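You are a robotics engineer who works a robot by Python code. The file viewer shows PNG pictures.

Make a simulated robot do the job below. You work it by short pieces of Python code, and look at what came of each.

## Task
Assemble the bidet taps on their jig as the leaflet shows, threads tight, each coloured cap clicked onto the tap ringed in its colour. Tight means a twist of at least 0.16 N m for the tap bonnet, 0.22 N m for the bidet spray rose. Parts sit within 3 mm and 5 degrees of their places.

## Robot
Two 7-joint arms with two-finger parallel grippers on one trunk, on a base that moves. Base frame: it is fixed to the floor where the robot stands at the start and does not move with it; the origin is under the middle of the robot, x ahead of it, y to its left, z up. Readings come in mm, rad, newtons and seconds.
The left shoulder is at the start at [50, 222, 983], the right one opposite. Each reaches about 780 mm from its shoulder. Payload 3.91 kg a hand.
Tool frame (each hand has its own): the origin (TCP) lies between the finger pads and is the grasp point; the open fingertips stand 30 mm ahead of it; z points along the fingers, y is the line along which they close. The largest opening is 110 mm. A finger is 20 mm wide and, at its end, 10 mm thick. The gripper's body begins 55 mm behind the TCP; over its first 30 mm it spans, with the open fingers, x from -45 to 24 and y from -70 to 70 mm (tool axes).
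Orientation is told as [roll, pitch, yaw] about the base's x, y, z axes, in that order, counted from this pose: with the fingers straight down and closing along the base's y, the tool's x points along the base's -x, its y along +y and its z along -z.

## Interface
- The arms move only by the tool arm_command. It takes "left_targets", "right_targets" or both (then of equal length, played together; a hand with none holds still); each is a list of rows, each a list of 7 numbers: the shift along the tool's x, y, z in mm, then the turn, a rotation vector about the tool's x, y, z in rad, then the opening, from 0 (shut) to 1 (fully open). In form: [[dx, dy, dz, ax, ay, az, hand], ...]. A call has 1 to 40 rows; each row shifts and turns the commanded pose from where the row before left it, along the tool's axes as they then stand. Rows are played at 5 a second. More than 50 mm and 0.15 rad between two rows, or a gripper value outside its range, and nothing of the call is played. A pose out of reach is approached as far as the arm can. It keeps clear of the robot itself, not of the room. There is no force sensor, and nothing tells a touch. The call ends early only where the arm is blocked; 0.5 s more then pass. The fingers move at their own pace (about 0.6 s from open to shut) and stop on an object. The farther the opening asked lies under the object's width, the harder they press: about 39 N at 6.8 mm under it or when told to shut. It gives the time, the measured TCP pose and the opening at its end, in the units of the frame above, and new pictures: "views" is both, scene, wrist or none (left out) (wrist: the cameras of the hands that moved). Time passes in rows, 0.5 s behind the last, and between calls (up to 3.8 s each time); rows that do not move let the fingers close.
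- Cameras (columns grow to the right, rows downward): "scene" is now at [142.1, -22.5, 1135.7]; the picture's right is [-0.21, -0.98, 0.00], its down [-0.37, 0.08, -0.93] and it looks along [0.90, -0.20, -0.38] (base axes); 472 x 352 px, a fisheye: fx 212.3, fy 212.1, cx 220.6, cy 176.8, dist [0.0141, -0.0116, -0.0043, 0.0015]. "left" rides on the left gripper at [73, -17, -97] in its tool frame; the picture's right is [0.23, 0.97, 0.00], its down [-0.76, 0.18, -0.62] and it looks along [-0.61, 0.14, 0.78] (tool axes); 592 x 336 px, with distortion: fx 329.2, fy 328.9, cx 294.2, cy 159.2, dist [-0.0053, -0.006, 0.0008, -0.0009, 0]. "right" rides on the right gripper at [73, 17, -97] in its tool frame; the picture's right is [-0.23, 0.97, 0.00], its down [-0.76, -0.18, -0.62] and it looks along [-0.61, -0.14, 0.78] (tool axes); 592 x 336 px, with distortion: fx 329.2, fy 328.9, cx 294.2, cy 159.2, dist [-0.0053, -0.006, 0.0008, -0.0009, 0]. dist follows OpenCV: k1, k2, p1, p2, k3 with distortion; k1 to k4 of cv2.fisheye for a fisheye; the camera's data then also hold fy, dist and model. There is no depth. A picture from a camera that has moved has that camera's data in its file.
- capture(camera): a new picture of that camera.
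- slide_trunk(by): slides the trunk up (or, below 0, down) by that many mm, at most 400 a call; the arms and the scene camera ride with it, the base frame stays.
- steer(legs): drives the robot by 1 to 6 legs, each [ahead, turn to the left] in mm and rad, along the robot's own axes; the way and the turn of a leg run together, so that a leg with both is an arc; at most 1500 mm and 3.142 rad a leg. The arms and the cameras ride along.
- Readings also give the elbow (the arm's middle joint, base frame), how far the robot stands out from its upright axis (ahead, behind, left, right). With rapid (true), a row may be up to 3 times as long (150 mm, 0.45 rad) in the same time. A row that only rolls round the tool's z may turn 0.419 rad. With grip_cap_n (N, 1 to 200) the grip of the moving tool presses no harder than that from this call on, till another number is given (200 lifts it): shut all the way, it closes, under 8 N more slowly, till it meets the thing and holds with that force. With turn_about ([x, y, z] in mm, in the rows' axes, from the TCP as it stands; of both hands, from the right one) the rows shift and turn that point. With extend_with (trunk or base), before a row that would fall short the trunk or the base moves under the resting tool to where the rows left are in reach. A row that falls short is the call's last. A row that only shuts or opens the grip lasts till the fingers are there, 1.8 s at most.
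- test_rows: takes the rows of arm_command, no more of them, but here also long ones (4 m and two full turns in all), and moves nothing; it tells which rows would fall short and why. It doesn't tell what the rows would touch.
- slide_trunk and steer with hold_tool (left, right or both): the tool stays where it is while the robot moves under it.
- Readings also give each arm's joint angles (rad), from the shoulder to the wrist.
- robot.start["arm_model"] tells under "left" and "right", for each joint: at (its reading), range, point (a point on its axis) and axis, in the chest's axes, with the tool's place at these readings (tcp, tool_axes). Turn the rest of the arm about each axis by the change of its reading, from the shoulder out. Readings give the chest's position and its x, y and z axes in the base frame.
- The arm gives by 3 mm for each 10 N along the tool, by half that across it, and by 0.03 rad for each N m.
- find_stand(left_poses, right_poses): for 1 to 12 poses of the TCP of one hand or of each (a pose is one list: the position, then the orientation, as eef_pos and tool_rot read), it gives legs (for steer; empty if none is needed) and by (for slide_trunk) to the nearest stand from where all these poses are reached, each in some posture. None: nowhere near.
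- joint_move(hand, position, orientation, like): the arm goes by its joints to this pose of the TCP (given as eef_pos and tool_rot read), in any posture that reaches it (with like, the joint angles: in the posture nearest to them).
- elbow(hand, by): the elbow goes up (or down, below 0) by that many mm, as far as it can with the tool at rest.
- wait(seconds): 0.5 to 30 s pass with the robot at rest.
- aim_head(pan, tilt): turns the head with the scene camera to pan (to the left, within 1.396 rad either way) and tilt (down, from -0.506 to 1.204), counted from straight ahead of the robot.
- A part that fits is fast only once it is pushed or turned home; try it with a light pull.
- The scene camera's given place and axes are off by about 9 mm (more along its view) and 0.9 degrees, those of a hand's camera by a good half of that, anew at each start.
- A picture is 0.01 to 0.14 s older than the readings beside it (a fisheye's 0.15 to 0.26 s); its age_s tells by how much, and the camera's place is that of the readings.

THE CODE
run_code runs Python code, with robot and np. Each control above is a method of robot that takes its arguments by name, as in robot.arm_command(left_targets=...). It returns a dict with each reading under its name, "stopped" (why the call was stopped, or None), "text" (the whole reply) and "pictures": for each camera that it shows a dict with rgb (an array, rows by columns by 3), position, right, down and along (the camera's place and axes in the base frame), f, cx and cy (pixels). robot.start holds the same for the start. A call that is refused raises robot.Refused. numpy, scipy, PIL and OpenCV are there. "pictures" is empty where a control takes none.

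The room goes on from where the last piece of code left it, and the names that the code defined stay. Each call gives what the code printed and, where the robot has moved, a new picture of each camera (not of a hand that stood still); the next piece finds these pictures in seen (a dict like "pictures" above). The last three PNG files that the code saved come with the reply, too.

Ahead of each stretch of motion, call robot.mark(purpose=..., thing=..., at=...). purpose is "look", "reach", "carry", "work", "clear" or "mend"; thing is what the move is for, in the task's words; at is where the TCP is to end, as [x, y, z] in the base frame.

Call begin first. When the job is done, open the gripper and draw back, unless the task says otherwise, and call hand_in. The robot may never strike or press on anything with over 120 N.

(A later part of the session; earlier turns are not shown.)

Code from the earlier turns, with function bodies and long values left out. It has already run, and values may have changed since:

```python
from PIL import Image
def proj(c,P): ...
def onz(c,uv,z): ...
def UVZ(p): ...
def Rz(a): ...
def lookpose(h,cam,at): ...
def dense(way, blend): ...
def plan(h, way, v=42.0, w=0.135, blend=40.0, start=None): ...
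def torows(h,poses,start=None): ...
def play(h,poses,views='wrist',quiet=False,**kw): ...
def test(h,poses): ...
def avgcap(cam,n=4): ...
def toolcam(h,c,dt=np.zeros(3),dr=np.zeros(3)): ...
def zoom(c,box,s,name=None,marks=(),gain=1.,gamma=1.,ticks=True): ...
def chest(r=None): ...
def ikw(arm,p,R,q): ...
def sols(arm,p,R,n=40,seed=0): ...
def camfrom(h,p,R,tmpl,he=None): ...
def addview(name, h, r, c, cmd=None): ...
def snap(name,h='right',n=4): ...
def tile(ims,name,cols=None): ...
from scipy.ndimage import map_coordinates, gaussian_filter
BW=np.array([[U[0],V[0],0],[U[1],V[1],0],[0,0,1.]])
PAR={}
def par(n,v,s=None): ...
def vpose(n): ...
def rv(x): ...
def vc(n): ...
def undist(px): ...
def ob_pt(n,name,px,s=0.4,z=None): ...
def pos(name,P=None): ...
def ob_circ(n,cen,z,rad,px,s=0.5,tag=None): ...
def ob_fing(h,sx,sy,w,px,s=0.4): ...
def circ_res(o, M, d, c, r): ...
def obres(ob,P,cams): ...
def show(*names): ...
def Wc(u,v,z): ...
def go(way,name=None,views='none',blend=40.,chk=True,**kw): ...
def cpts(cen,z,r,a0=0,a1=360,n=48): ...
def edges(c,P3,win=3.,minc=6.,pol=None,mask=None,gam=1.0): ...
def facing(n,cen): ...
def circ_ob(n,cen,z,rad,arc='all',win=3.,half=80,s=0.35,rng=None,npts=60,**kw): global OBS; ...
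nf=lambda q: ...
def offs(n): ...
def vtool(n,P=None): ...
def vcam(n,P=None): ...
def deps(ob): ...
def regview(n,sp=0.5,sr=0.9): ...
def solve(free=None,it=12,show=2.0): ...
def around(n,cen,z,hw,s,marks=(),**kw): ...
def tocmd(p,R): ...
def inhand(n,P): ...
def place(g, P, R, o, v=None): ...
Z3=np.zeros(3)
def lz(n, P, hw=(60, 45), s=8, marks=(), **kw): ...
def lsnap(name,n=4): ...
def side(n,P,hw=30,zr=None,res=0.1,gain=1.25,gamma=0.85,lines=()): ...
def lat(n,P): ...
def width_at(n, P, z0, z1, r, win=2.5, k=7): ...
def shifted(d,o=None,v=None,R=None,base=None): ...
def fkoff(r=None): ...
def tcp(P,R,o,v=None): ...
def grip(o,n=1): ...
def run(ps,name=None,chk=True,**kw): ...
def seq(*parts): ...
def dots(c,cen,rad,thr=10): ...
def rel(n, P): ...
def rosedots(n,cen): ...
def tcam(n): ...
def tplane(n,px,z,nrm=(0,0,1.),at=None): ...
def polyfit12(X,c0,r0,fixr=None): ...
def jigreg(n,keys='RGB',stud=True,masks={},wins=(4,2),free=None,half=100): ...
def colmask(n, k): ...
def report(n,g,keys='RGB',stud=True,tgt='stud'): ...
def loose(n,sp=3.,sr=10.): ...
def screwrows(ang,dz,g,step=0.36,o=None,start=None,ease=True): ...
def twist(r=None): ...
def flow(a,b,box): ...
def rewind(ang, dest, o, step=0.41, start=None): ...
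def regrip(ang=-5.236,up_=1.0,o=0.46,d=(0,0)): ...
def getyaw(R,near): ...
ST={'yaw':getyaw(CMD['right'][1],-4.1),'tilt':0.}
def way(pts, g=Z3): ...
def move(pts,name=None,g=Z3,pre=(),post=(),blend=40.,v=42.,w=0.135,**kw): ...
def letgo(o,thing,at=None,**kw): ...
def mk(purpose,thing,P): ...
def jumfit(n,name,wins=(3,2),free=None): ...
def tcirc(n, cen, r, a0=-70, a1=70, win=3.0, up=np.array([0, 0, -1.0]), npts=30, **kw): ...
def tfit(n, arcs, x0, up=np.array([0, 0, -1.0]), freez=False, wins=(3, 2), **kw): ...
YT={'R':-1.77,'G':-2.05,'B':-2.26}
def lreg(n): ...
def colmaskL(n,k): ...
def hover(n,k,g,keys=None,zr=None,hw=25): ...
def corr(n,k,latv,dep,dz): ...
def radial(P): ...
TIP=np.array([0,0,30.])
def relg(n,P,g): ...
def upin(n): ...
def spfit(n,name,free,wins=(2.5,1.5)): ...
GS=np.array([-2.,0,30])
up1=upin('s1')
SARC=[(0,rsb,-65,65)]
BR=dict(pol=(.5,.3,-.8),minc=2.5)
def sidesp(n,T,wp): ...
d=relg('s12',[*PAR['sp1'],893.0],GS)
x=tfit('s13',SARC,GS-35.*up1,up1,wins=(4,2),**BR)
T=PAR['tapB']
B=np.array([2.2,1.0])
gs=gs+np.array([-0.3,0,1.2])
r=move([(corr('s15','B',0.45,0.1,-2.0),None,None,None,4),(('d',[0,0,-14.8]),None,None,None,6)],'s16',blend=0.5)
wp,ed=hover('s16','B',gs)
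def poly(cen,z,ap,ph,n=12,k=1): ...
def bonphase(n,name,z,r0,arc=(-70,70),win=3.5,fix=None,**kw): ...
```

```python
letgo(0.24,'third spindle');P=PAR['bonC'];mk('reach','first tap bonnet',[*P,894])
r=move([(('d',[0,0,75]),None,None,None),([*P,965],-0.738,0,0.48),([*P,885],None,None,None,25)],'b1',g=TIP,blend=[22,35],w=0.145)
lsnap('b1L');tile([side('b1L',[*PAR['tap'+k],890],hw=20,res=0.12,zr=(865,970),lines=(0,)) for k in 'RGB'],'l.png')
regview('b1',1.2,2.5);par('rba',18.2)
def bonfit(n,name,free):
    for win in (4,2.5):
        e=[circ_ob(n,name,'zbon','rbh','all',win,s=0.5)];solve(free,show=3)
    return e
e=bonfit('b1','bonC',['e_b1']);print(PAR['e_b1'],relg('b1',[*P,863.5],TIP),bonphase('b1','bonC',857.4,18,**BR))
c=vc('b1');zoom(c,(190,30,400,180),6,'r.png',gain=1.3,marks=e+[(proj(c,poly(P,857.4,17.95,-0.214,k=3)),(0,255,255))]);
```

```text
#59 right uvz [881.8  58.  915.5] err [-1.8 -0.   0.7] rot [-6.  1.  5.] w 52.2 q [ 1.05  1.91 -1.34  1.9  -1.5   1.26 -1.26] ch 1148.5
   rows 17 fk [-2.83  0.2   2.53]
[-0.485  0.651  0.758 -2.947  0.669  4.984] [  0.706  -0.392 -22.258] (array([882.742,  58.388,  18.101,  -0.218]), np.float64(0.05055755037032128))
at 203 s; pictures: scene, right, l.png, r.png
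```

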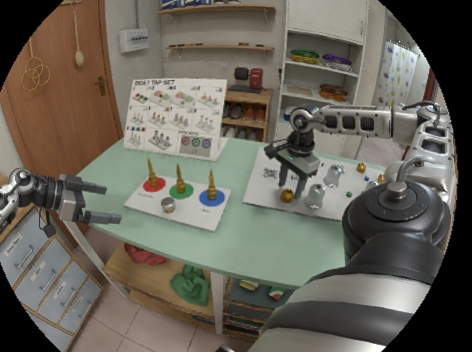

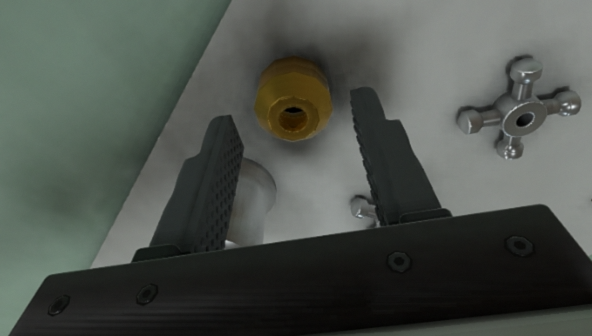

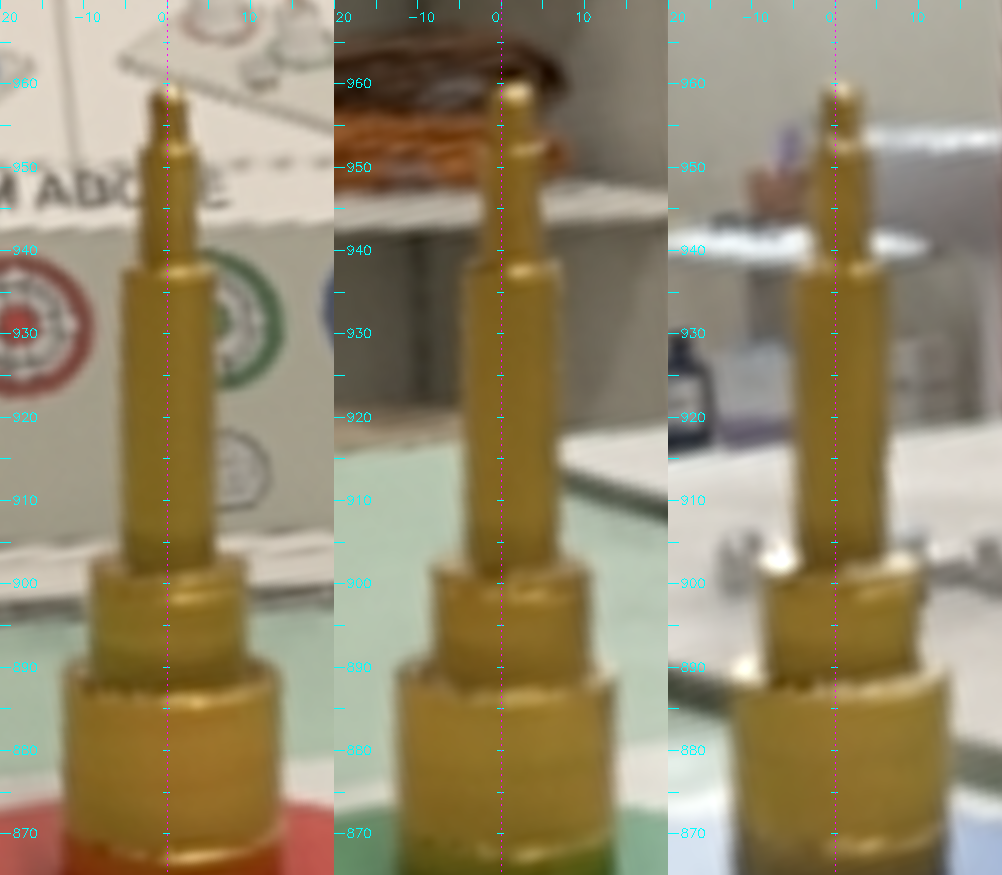

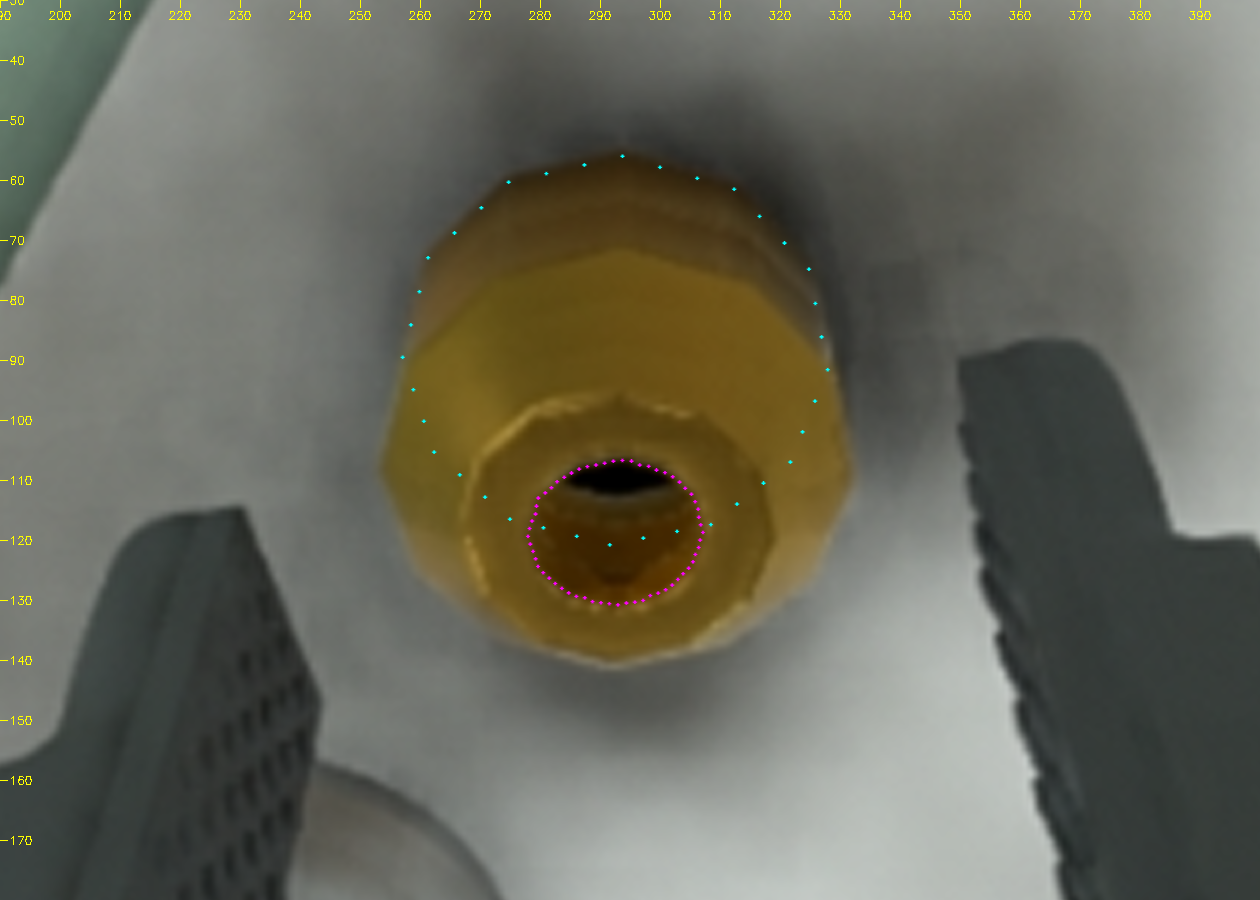

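```python
d=relg('b1',[*P,863.5],TIP)
r=move([(('d',d*[0.8,0.8,1]),None,None,0.42,15)],'b2',post=(0.0,),grip_cap_n=20)
UPV=np.array([0,0,-1.]);rbh=PAR['rbh'][0]
def boninhand(n,g0,up=UPV):
    x,res,e=tfit(n,[(27.7,rbh,-180,170)],g0,up,wins=(4,2.5));y,res2,e2=tfit(n,[(0,18.2,-55,55)],g0,up,wins=(4,2.5),**BR)
    print('by hole',x,res,'by foot',y,res2);return x,e+e2
gb,e=boninhand('b2',np.array([0,0,36.]))
zoom(vc('b2'),(220,60,370,200),6,'r.png',gain=1.5,marks=e);
T=PAR['tapR'];mk('carry','first tap bonnet',[*T,925]);B=np.array([1.2,0.8])
if r['right_width']>33:
    r=move([(('d',[0,0,120]),None,None,None),([*(T+B),990],1.0,None,None),([*(T+B),966],None,None,None,15)],'b3',g=gb,blend=[55,12],w=0.145)
    wp,ed=hover('b3','R',gb)
    def sidebon(n,T,wp): print('side: body',width_at(n+'L',T,877,883,12.9),'shaft',width_at(n+'L',T,905,915,5.7),'bonnet foot',width_at(n+'L',T,wp[2]+1,wp[2]+4,18.3))
    sidebon('b3',T,wp)
    Image.fromarray(side('b3L',[*T,890],hw=35,res=0.1,zr=(925,1005),lines=(0,))).save('l.png')
```

```text
#60 right uvz [883.3  56.8 892.9] err [-0.8 -0.9  0.4] rot [-6.  1.  5.] w 36.5 q [ 1.02  1.88 -1.39  1.89 -1.52  1.19 -1.24] ch 1148.5
   rows 4 fk [-1.6  -1.73  2.41]
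by hole [-2.214 -0.12  36.   ] 0.087 by foot [-1.355  0.116 36.   ] 0.146
#61 right uvz [ 942.6 -336.1 1001.8] err [-2.7 -0.3  0.5] rot [ 1. -2.  1.] w 36.7 q [ 1.53  0.56 -1.23  0.84 -1.81  1.78 -2.74] ch 1142.5
   rows 18 fk [-2.35 -0.2   1.94]
b3 part [ 941.87 -337.16  966.61] off [-0.99  0.43] lateral 0.22 depth 1.06 | e [-2.16 -0.38  0.61] [ 0.9 -0.1  2.7] [52]
side: body (np.float64(0.09), np.float64(13.17)) shaft (np.float64(-0.32), np.float64(5.69)) bonnet foot (np.float64(1.01), np.float64(18.53))
at 209 s; pictures: scene, right, r.png, l.png
```

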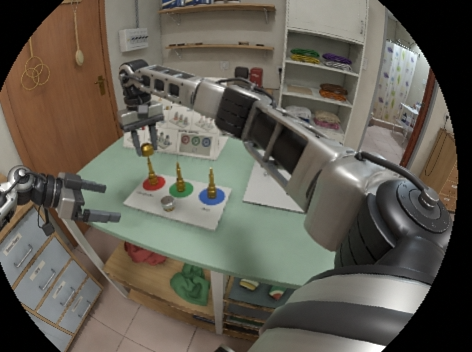

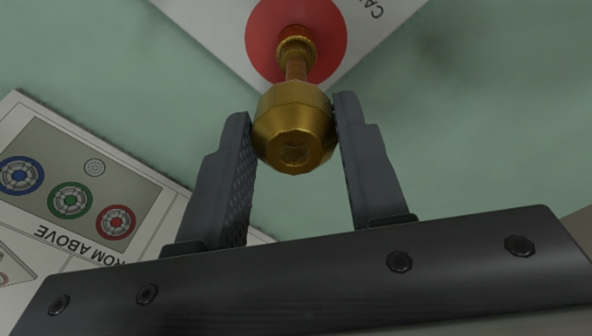

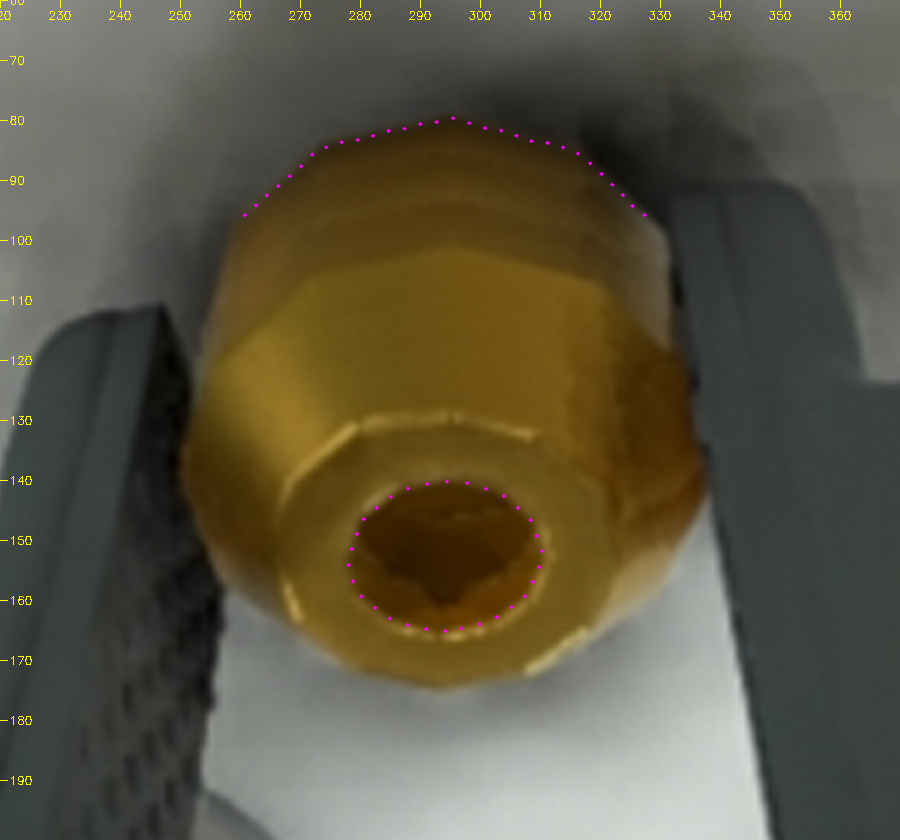

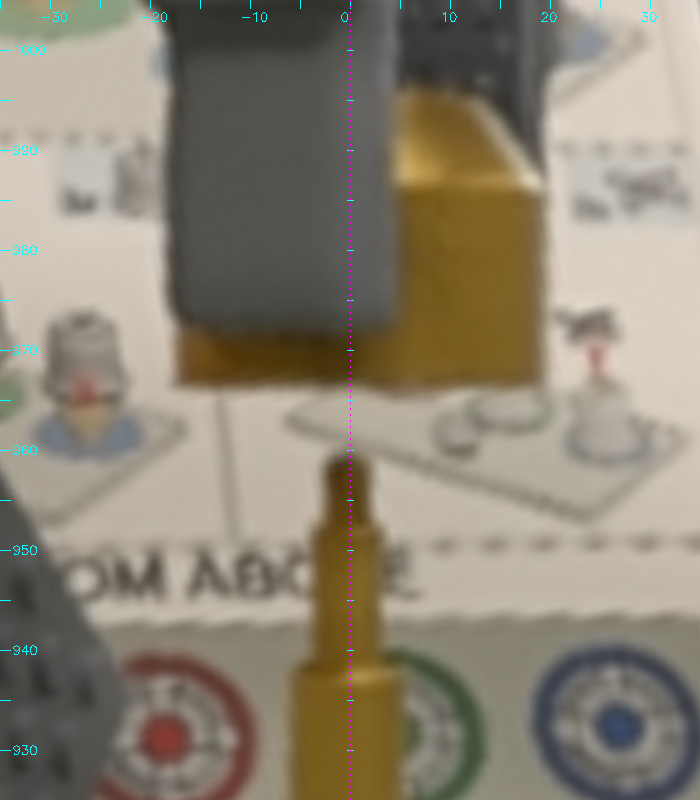

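```python
gb=np.array([-1.355,0.116,35.8])
r=move([(corr('b3','R',1.25,0.8,-8),None,None,None,8),(('d',[0,0,-40]),None,None,None,14)],'b4',blend=3)
wp,ed=hover('b4','R',gb);sidebon('b4',T,wp)
Image.fromarray(side('b4L',[*T,890],hw=35,res=0.1,zr=(885,965),lines=(0,))).save('l.png')
zoom(vc('b4'),(220,40,370,200),5,'r.png',gain=1.5);
```

```text
#62 right uvz [ 943.2 -336.2  953.9] err [-2.7  1.   0.6] rot [-1. -1.  2.] w 36.7 q [ 1.44  0.57 -1.25  0.86 -1.82  1.69 -2.73] ch 1142.5
   rows 5 fk [-2.49  1.26  2.03]
b4 part [ 943.27 -337.41  919.16] off [0.4  0.19] lateral 0.27 depth -0.36 | e [-1.97  0.25  0.95] [-0.8  0.4  5.1] [62, 18]
side: body (np.float64(0.06), np.float64(13.17)) shaft (np.float64(-0.32), np.float64(5.57)) bonnet foot (np.float64(0.31), np.float64(18.21))
at 210 s; pictures: scene, right, l.png, r.png
```

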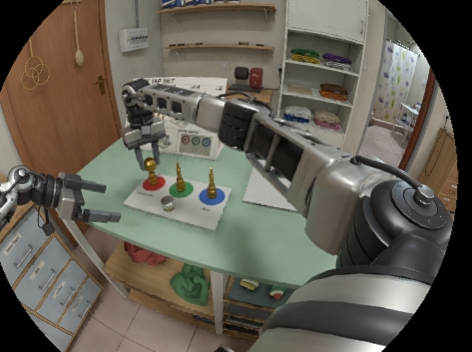

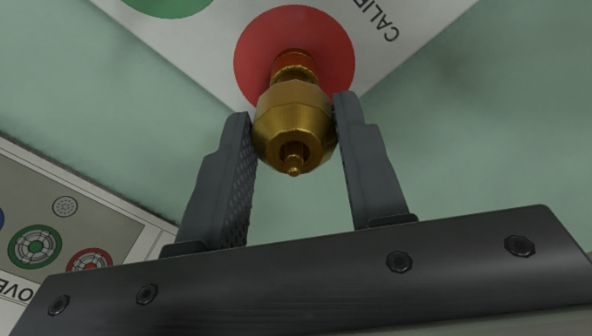

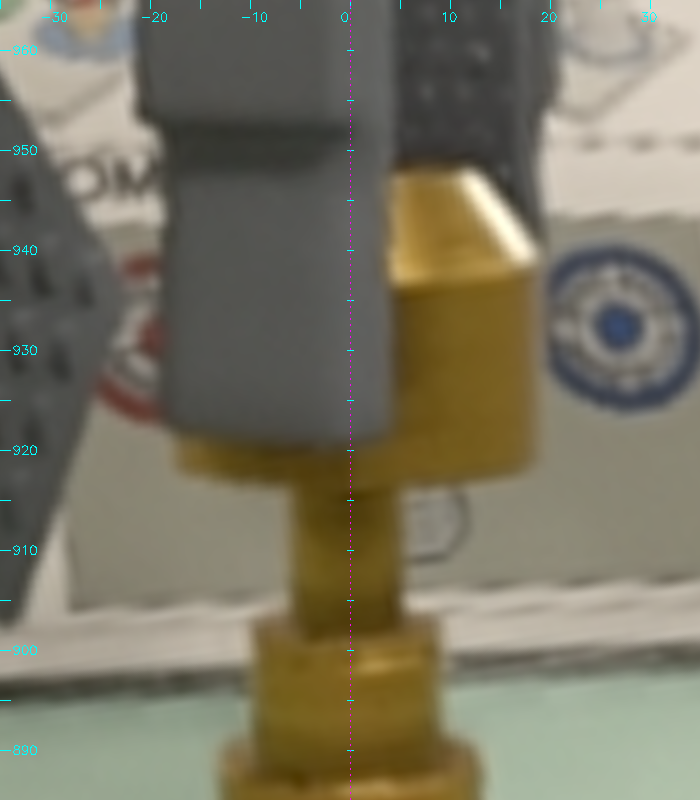

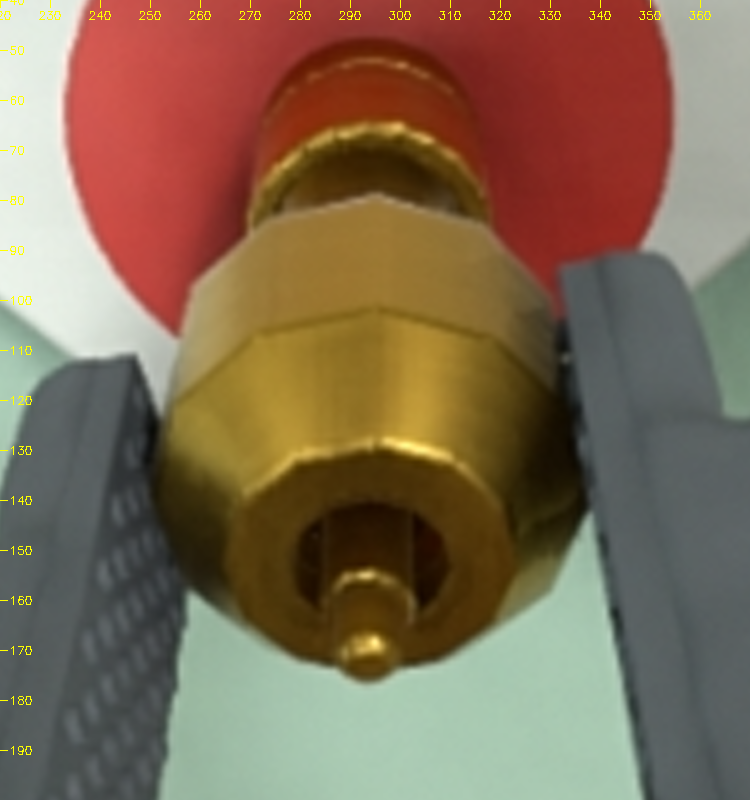

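```python
r=move([(corr('b4','R',0.45,-0.35,-8),None,None,None,5),(('d',[0,0,-18]),None,None,None,10),(('d',[0,0,-8.5]),None,None,None,5)],'b5',blend=1)
wp,ed=hover('b5','R',gb);sidebon('b5',T,wp);boninhand('b5',gb)
Image.fromarray(side('b5L',[*T,890],hw=35,res=0.1,zr=(860,940),lines=(0,))).save('l.png')
```

```text
#63 right uvz [ 942.9 -337.7  926.1] err [-2.5 -0.1  7.3] rot [-1. -4. -0.] w 36.7 q [ 1.4   0.56 -1.26  0.83 -1.83  1.63 -2.75] ch 1140.6
   rows 6 fk [-2.32 -0.8   4.7 ]
b5 part [ 942.48 -338.2   889.64] off [-0.38 -0.6 ] lateral -0.67 depth 0.25 | e [-2.25 -0.08  5.94] [-0.7 -1.3  2.8] [51, 25]
side: body (np.float64(0.07), np.float64(13.19)) shaft (nan, nan) bonnet foot (np.float64(-1.59), np.float64(18.19))
by hole [-1.4  -0.14 35.8 ] 0.24 by foot [-2.955  0.637 35.8  ] 0.05
at 212 s; pictures: scene, right, l.png
```

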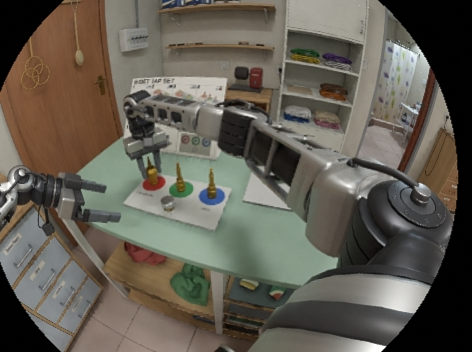

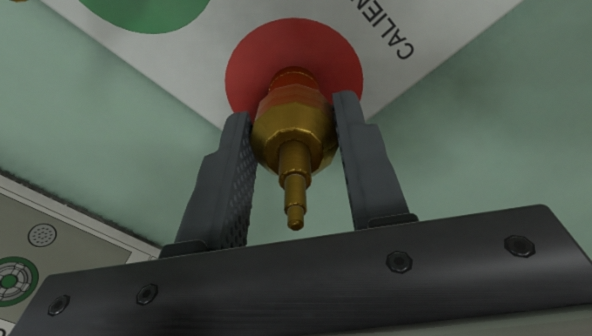

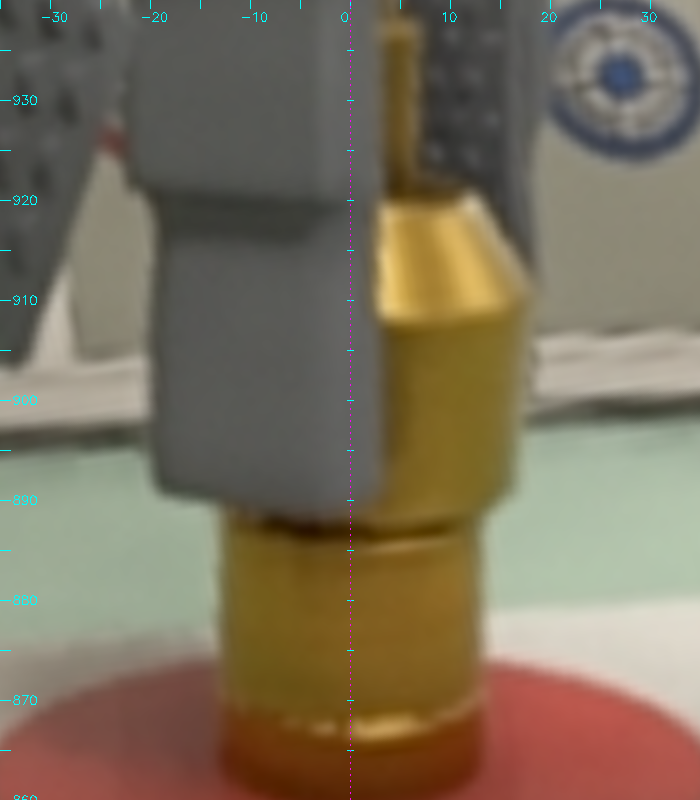

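```python
mk('mend','first tap bonnet',[*T,925])
r=move([(('d',[0.3,0.5,4.5]),None,None,None,5)],'b6',post=(0.42,))
wp,ed=hover('b6','R',gb)
tile([side(n,[*T,890],hw=35,res=0.1,zr=(860,945),lines=(0,)) for n in ('b5L','b6L')],'l.png')
tile([zoom(vc(n),(220,40,370,240),4.5,gain=1.5) for n in ('b5','b6')],'r.png')
```

```text
#64 right uvz [ 943.2 -338.5  924.1] err [-2.6 -1.5  0.8] rot [ 0. -2. -0.] w 46.8 q [ 1.4   0.56 -1.26  0.84 -1.83  1.63 -2.74] ch 1142.1
   rows 2 fk [-2.56 -0.5   1.97]
b6 part [ 942.89 -338.39  888.81] off [ 0.02 -0.79] lateral -0.77 depth -0.18 | e [-2.16 -0.81  0.61] [-0.3 -0.2  3.6] [53, 25]
at 212 s; pictures: scene, right, l.png, r.png
```

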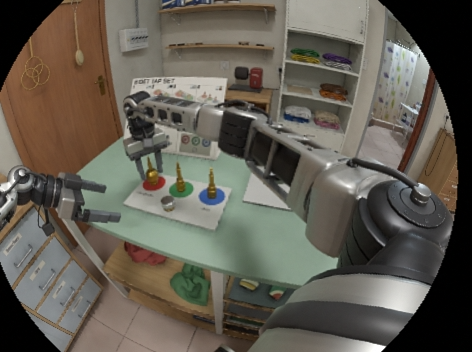

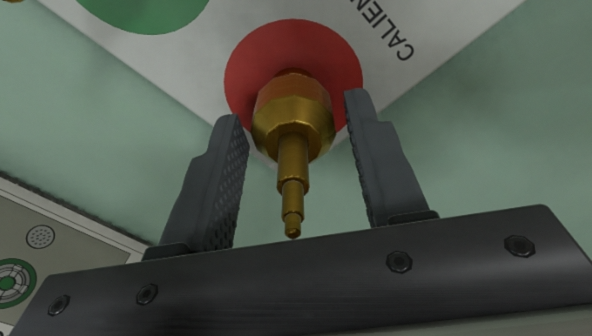

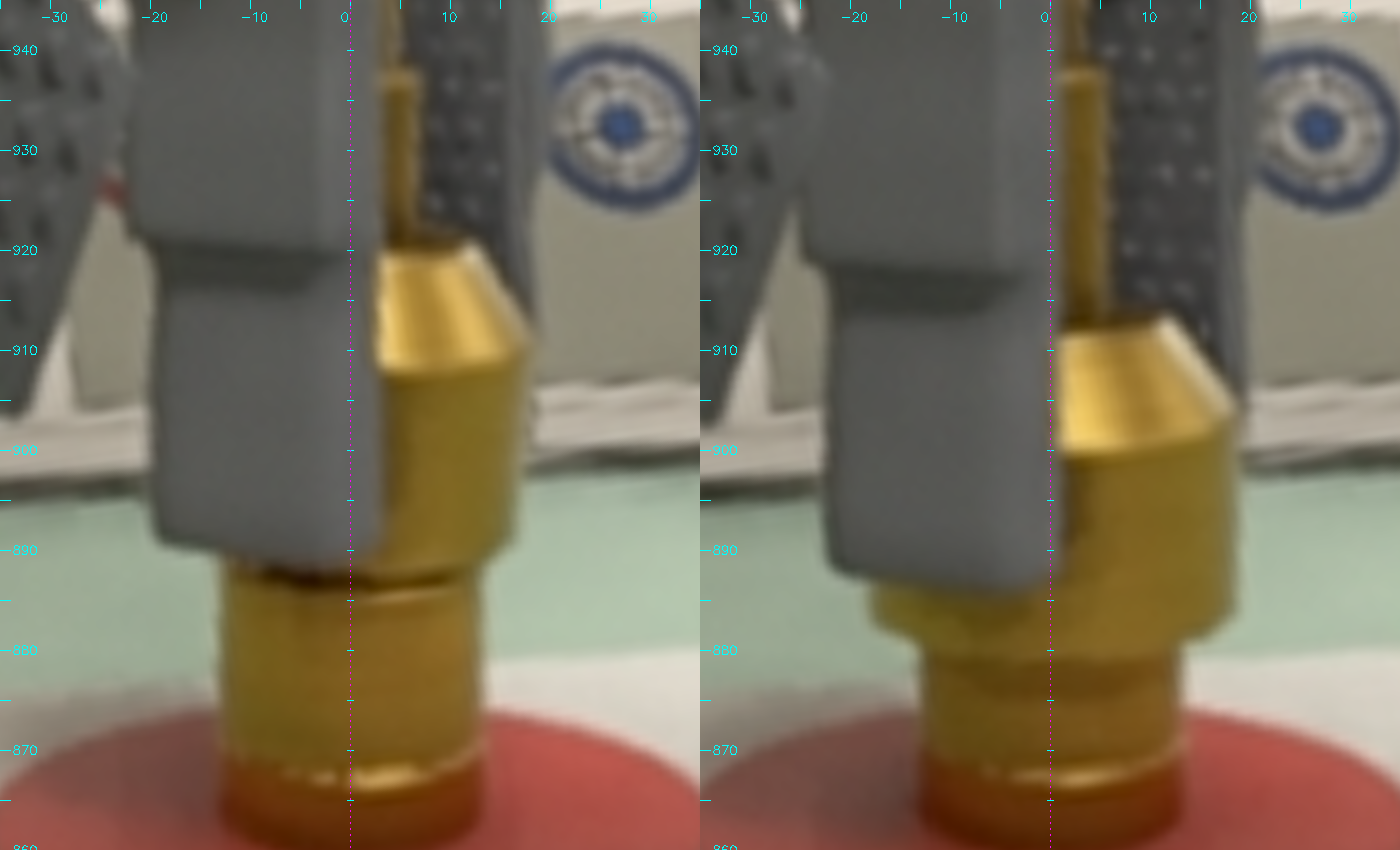

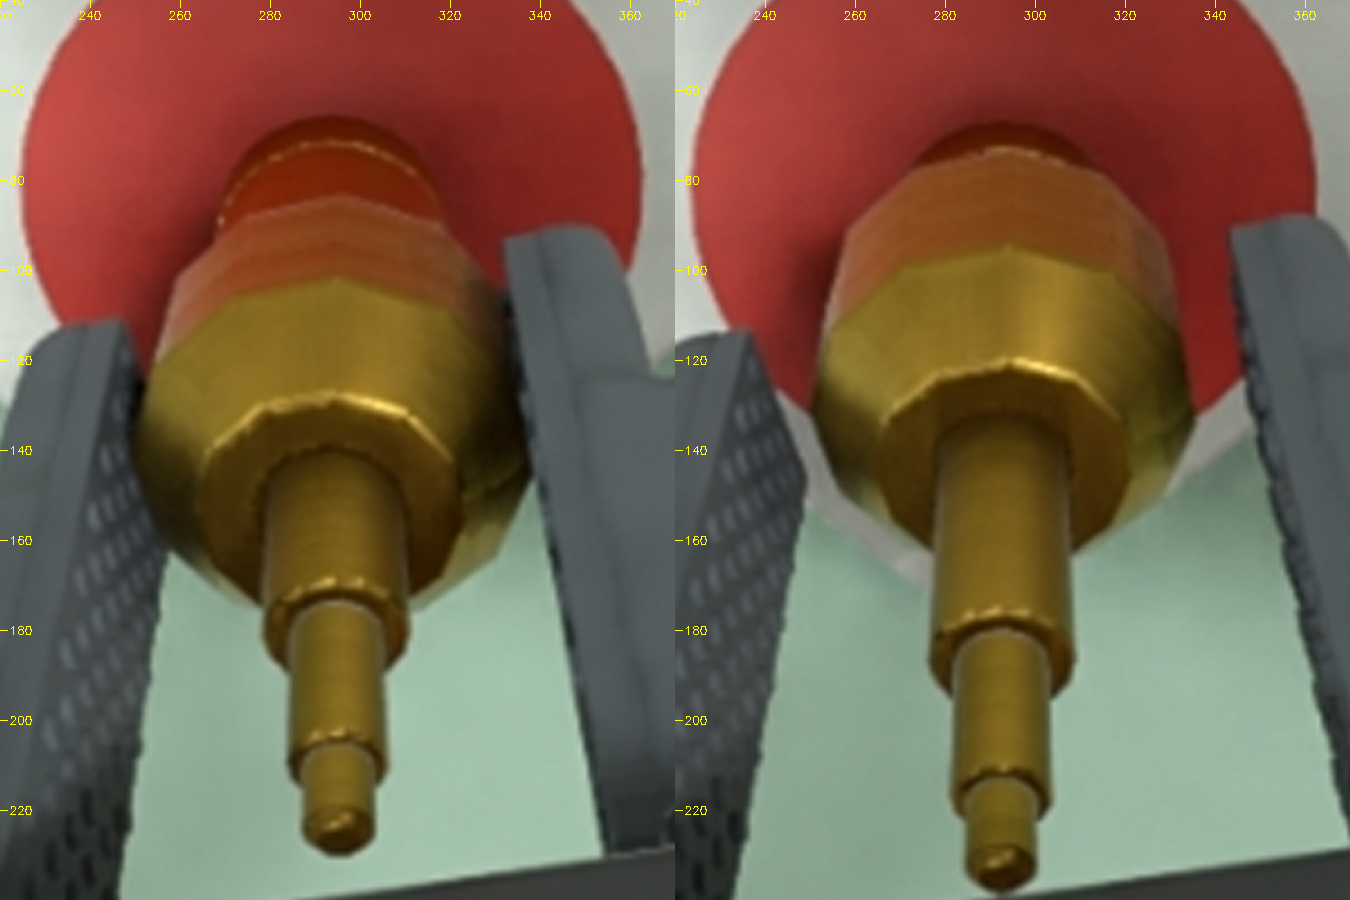

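```python
d=relg('b6',[*T,889.3],TIP);print(d)
mk('work','first tap bonnet',[*T,918])
r=move([(('d',d*[0.8,0.8,1]),None,None,0.42,8)],'b7',post=(0.0,),grip_cap_n=15)
wp,ed=hover('b7','R',TIP);x=bonphase('b7','tapR',884.3,18,(-55,55),**{});print(x)
ps=screwrows(5.5,3.3,Z3,0.4);r=run(ps,'b8');ST['yaw']-=5.5;print('fk',fkoff(),twist())
wp,ed=hover('b8','R',TIP)
tile([side(n,[*T,890],hw=35,res=0.1,zr=(860,945),lines=(0,)) for n in ('b7L','b8L')],'l.png')
tile([zoom(vc(n),(220,40,370,240),4.5,gain=1.5) for n in ('b7','b8')],'r.png')
```

```text
[-0.658 -0.414 -5.313]
#65 right uvz [ 942.8 -337.3  921.1] err [-2.4  0.1  3.1] rot [-1. -2. -0.] w 36.8 q [ 1.39  0.56 -1.26  0.84 -1.83  1.62 -2.74] ch 1142.2
   rows 2 fk [-1.34 -0.43  2.43]
b7 part [ 943.34 -337.    889.88] off [0.47 0.6 ] lateral 0.68 depth -0.34 | e [-1.84 -0.28  1.19] [-1.1 -0.2  4. ] [50, 26]
(array([ 943.672, -336.881,   17.865,   -0.064]), np.float64(0.06696771342380714))
#66 right uvz [ 940.7 -338.6  918.4] err [-4.5 -1.2  3.7] rot [ 0. -1.  5.] w 36.8 q [ 1.23  0.48 -0.83  0.83 -2.19  1.76  2.68] ch 1142.7
fk [-2.64 -0.61  2.93] [-1.8  2.2  5.1]
b8 part [ 942.75 -336.92  888.51] off [-0.12  0.68] lateral 0.64 depth 0.26 | e [-2.42 -0.22  3.12] [-0.6  0.1  6.6] [50]
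at 217 s; pictures: scene, right, l.png, r.png
```

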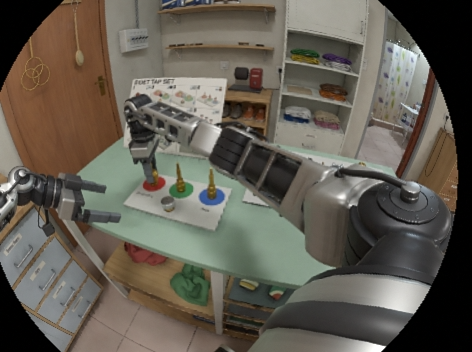

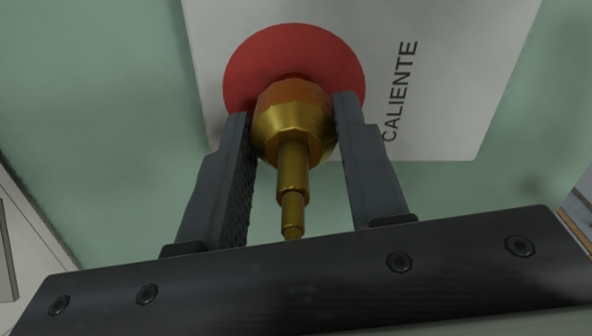

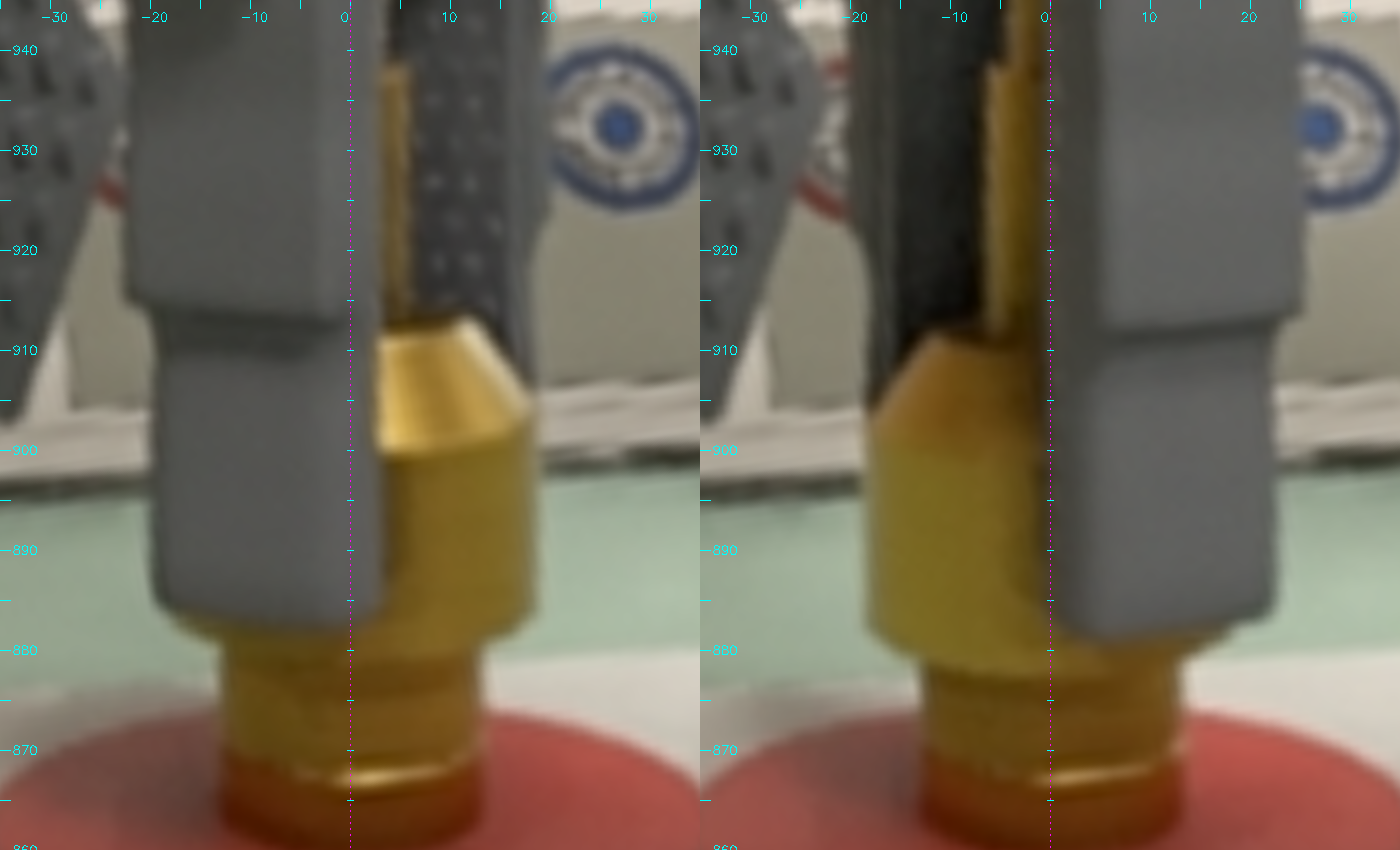

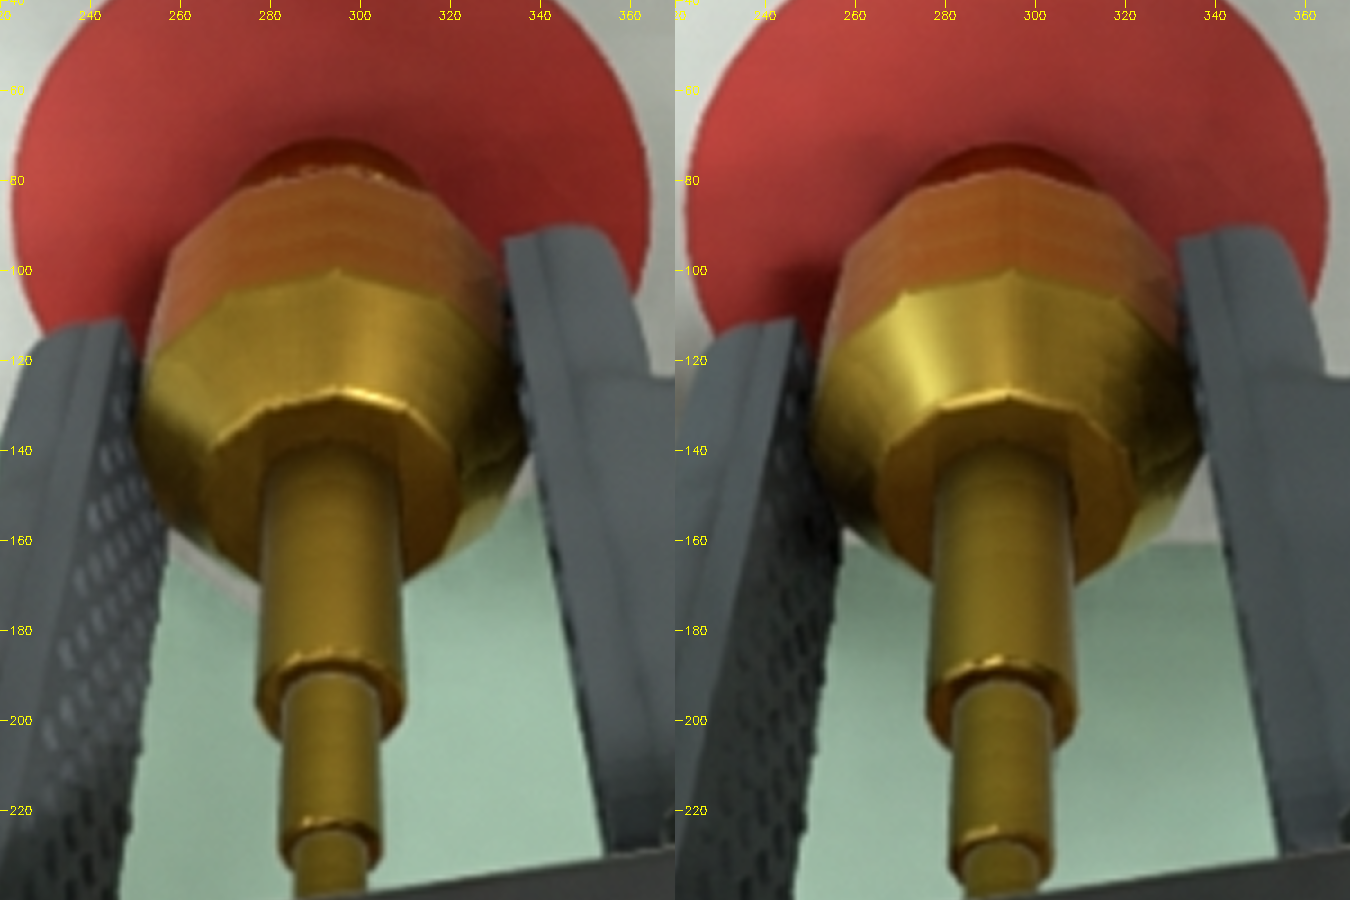

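```python
def bonstate(n,k):
    # height of the bonnet's foot from the side camera, and the angle of its flats in the hand
    T=PAR['tap'+k];o=BW.T@vcam(n+'L')[0];rt=lat(n+'L',T);dd=np.array([-rt[1],rt[0]]);c=vc(n+'L');zs=[]
    for s in (-11,-8,-5,-2,2,5,8,11):
        P0=T+s*rt-dd*np.sqrt(18.2**2-s*s);zz=np.arange(872,888,0.1);uv=proj(c,np.c_[np.tile(P0,(len(zz),1)),zz]@BW.T)
        pr=np.array([map_coordinates(np.asarray(c['rgb'],np.float32)[...,j],[uv[:,1],uv[:,0]],order=1) for j in range(3)]).T;g=(pr[10:]-pr[:-10])@np.array([0.3,1,0]);zs.append(zz[5+np.argmax(g)])
    a=np.radians(np.linspace(-45,65,55));h=inhand(n,[*T,ST['zb']])[2];P3=np.c_[18.2*np.cos(a),18.2*np.sin(a),np.full(len(a),h-19)]
    e=edges(tcam(n),P3,4);X=tplane(n,e,h-19);x,res=polyfit12(X,(0,0),18,17.95);ph=(x[3]+np.pi/12)%(np.pi/6)-np.pi/12
    print('  foot z',np.round(zs,1),'flats in hand %.3f (%.2f)'%(ph,res),x[:2].round(2));return ph
def stroke(n,k,up_=1.8,dz=3.0,ang=5.236,back=5.236,**kw):
    ps=regrip(-back,up_=up_);ps+=screwrows(ang,dz,Z3,0.4,start=ps[-1]);r=run(ps,n,**kw);ST['yaw']+=back-ang;print('  fk',fkoff(),twist())
    wp,ed=hover(n,k,TIP);return wp
ST['zb']=884.3;bonstate('b7','R');ST['zb']=882.8;bonstate('b8','R')
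mk('work','first tap bonnet',[*T,916])
stroke('b9','R');ST['zb']=881.5;bonstate('b9','R')
tile([side(n,[*T,890],hw=35,res=0.1,zr=(860,925),lines=(0,)) for n in ('b8L','b9L')],'l.png')
tile([zoom(vc(n),(220,40,370,200),4.5,gain=1.5) for n in ('b8','b9')],'r.png')
```

```text
foot z [874.5 874.5 872.7 872.5 872.7 872.9 872.8 873.4] flats in hand 0.016 (0.23) [-0.88 -0.64]
  foot z [883.1 882.5 883.  882.7 872.8 872.9 872.9 873.5] flats in hand -0.004 (0.10) [-1.13 -0.2 ]
#67 right uvz [ 943.2 -337.4  916.4] err [-2.1 -0.   2.9] rot [ 3. -2.  6.] w 36.8 q [ 1.23  0.48 -0.84  0.83 -2.18  1.75  2.69] ch 1143.5
  fk [-1.39 -0.25  3.04] [ 1.1 -3.5  3.9]
b9 part [ 942.94 -337.62  886.82] off [ 0.07 -0.02] lateral -0.01 depth -0.07 | e [-2.18 -0.89  2.63] [ 1.5 -0.6  7.6] [50]
  foot z [881.4 881.4 881.3 881.7 872.6 872.8 872.8 873.4] flats in hand -0.006 (0.08) [-0.58 -0.2 ]
at 225 s; pictures: scene, l.png, r.png
```

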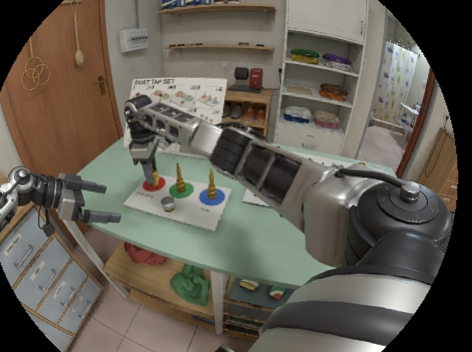

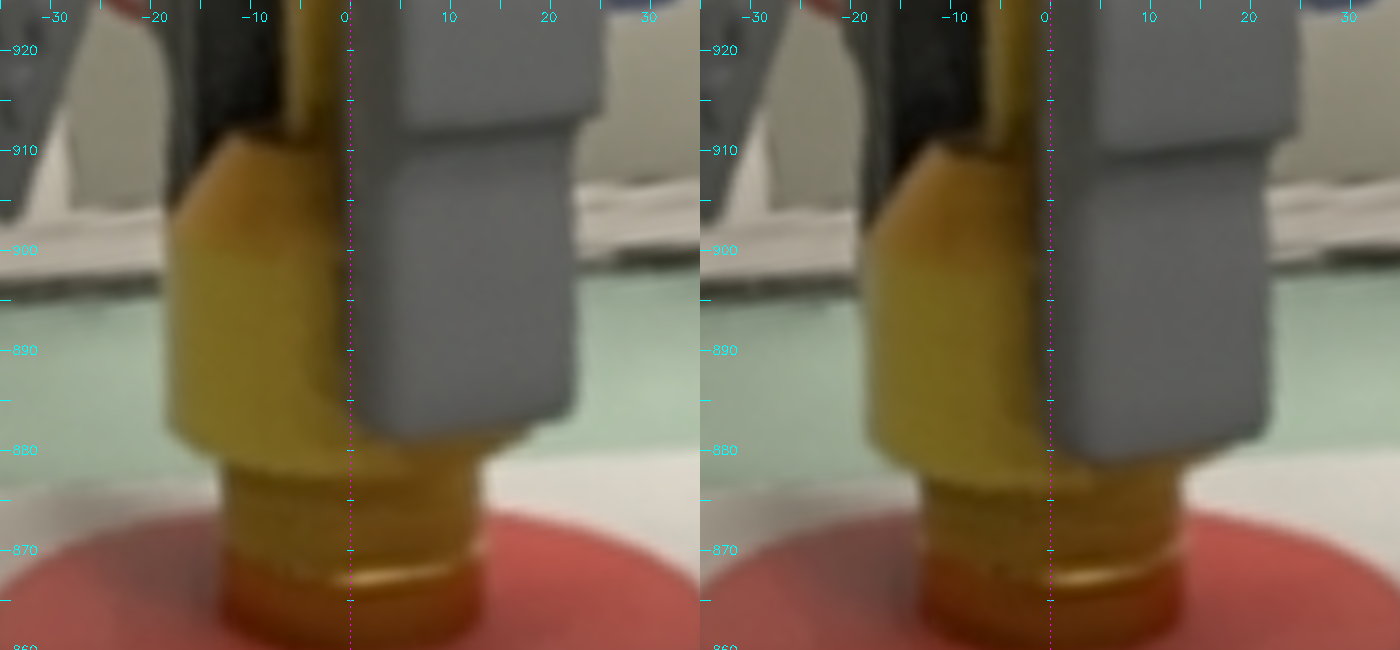

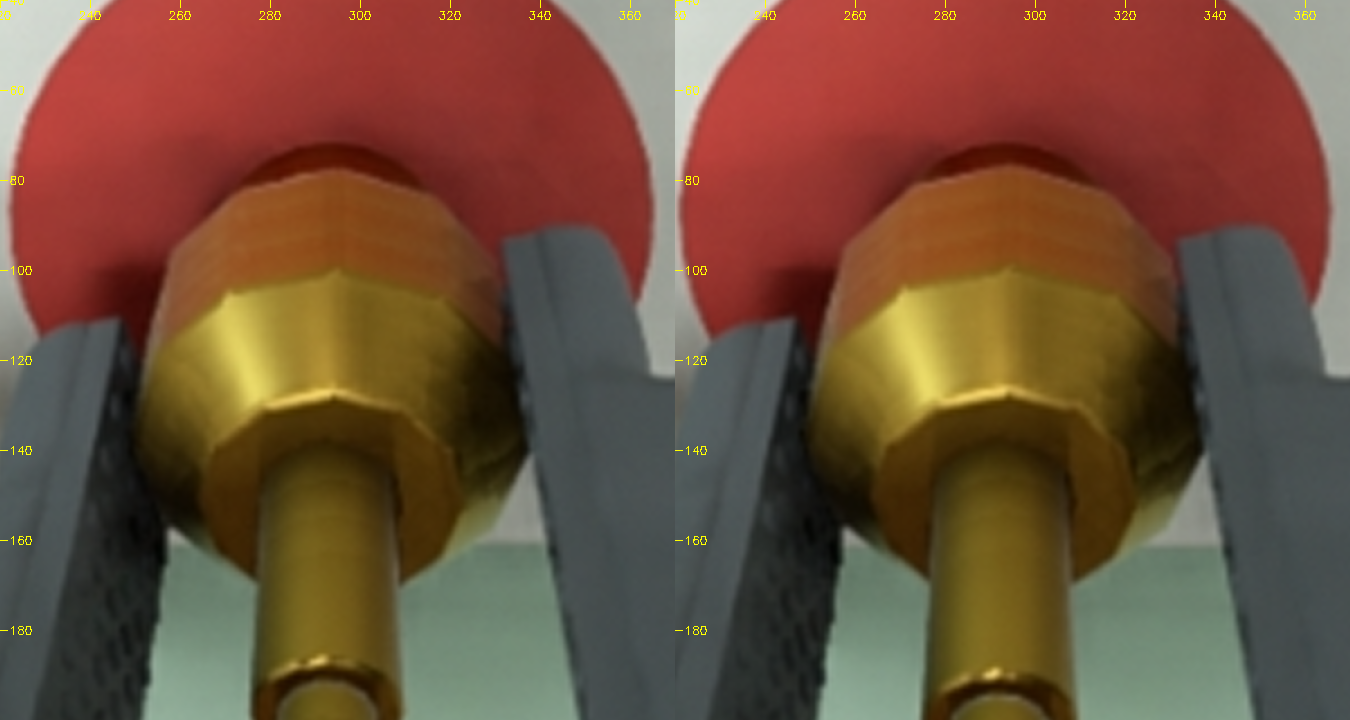

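```python
mk('work','first tap bonnet',[*T,915])
stroke('b10','R',up_=1.6,dz=2.6);ST['zb']=880.2;bonstate('b10','R')
tile([side(n,[*T,890],hw=35,res=0.1,zr=(860,925),lines=(0,)) for n in ('b9L','b10L')],'l.png')
tile([zoom(vc(n),(220,40,370,200),4.5,gain=1.5) for n in ('b9','b10')],'r.png')
```

```text
#68 right uvz [ 942.9 -337.7  915.2] err [-2.3 -0.3  2.7] rot [ 4. -1.  7.] w 36.8 q [ 1.23  0.48 -0.84  0.83 -2.18  1.75  2.69] ch 1143.8
  fk [-2.07  0.17  3.79] [ 2.  -0.3  5.4]
b10 part [ 942.76 -336.98  885.37] off [-0.1   0.62] lateral 0.59 depth 0.23 | e [-2.33 -0.27  2.18] [2.1 0.1 8.5] [50]
  foot z [880.2 880.2 880.1 880.5 872.5 872.5 872.6 873.1] flats in hand -0.005 (0.10) [-1.24 -0.16]
at 233 s; pictures: scene, l.png, r.png
```

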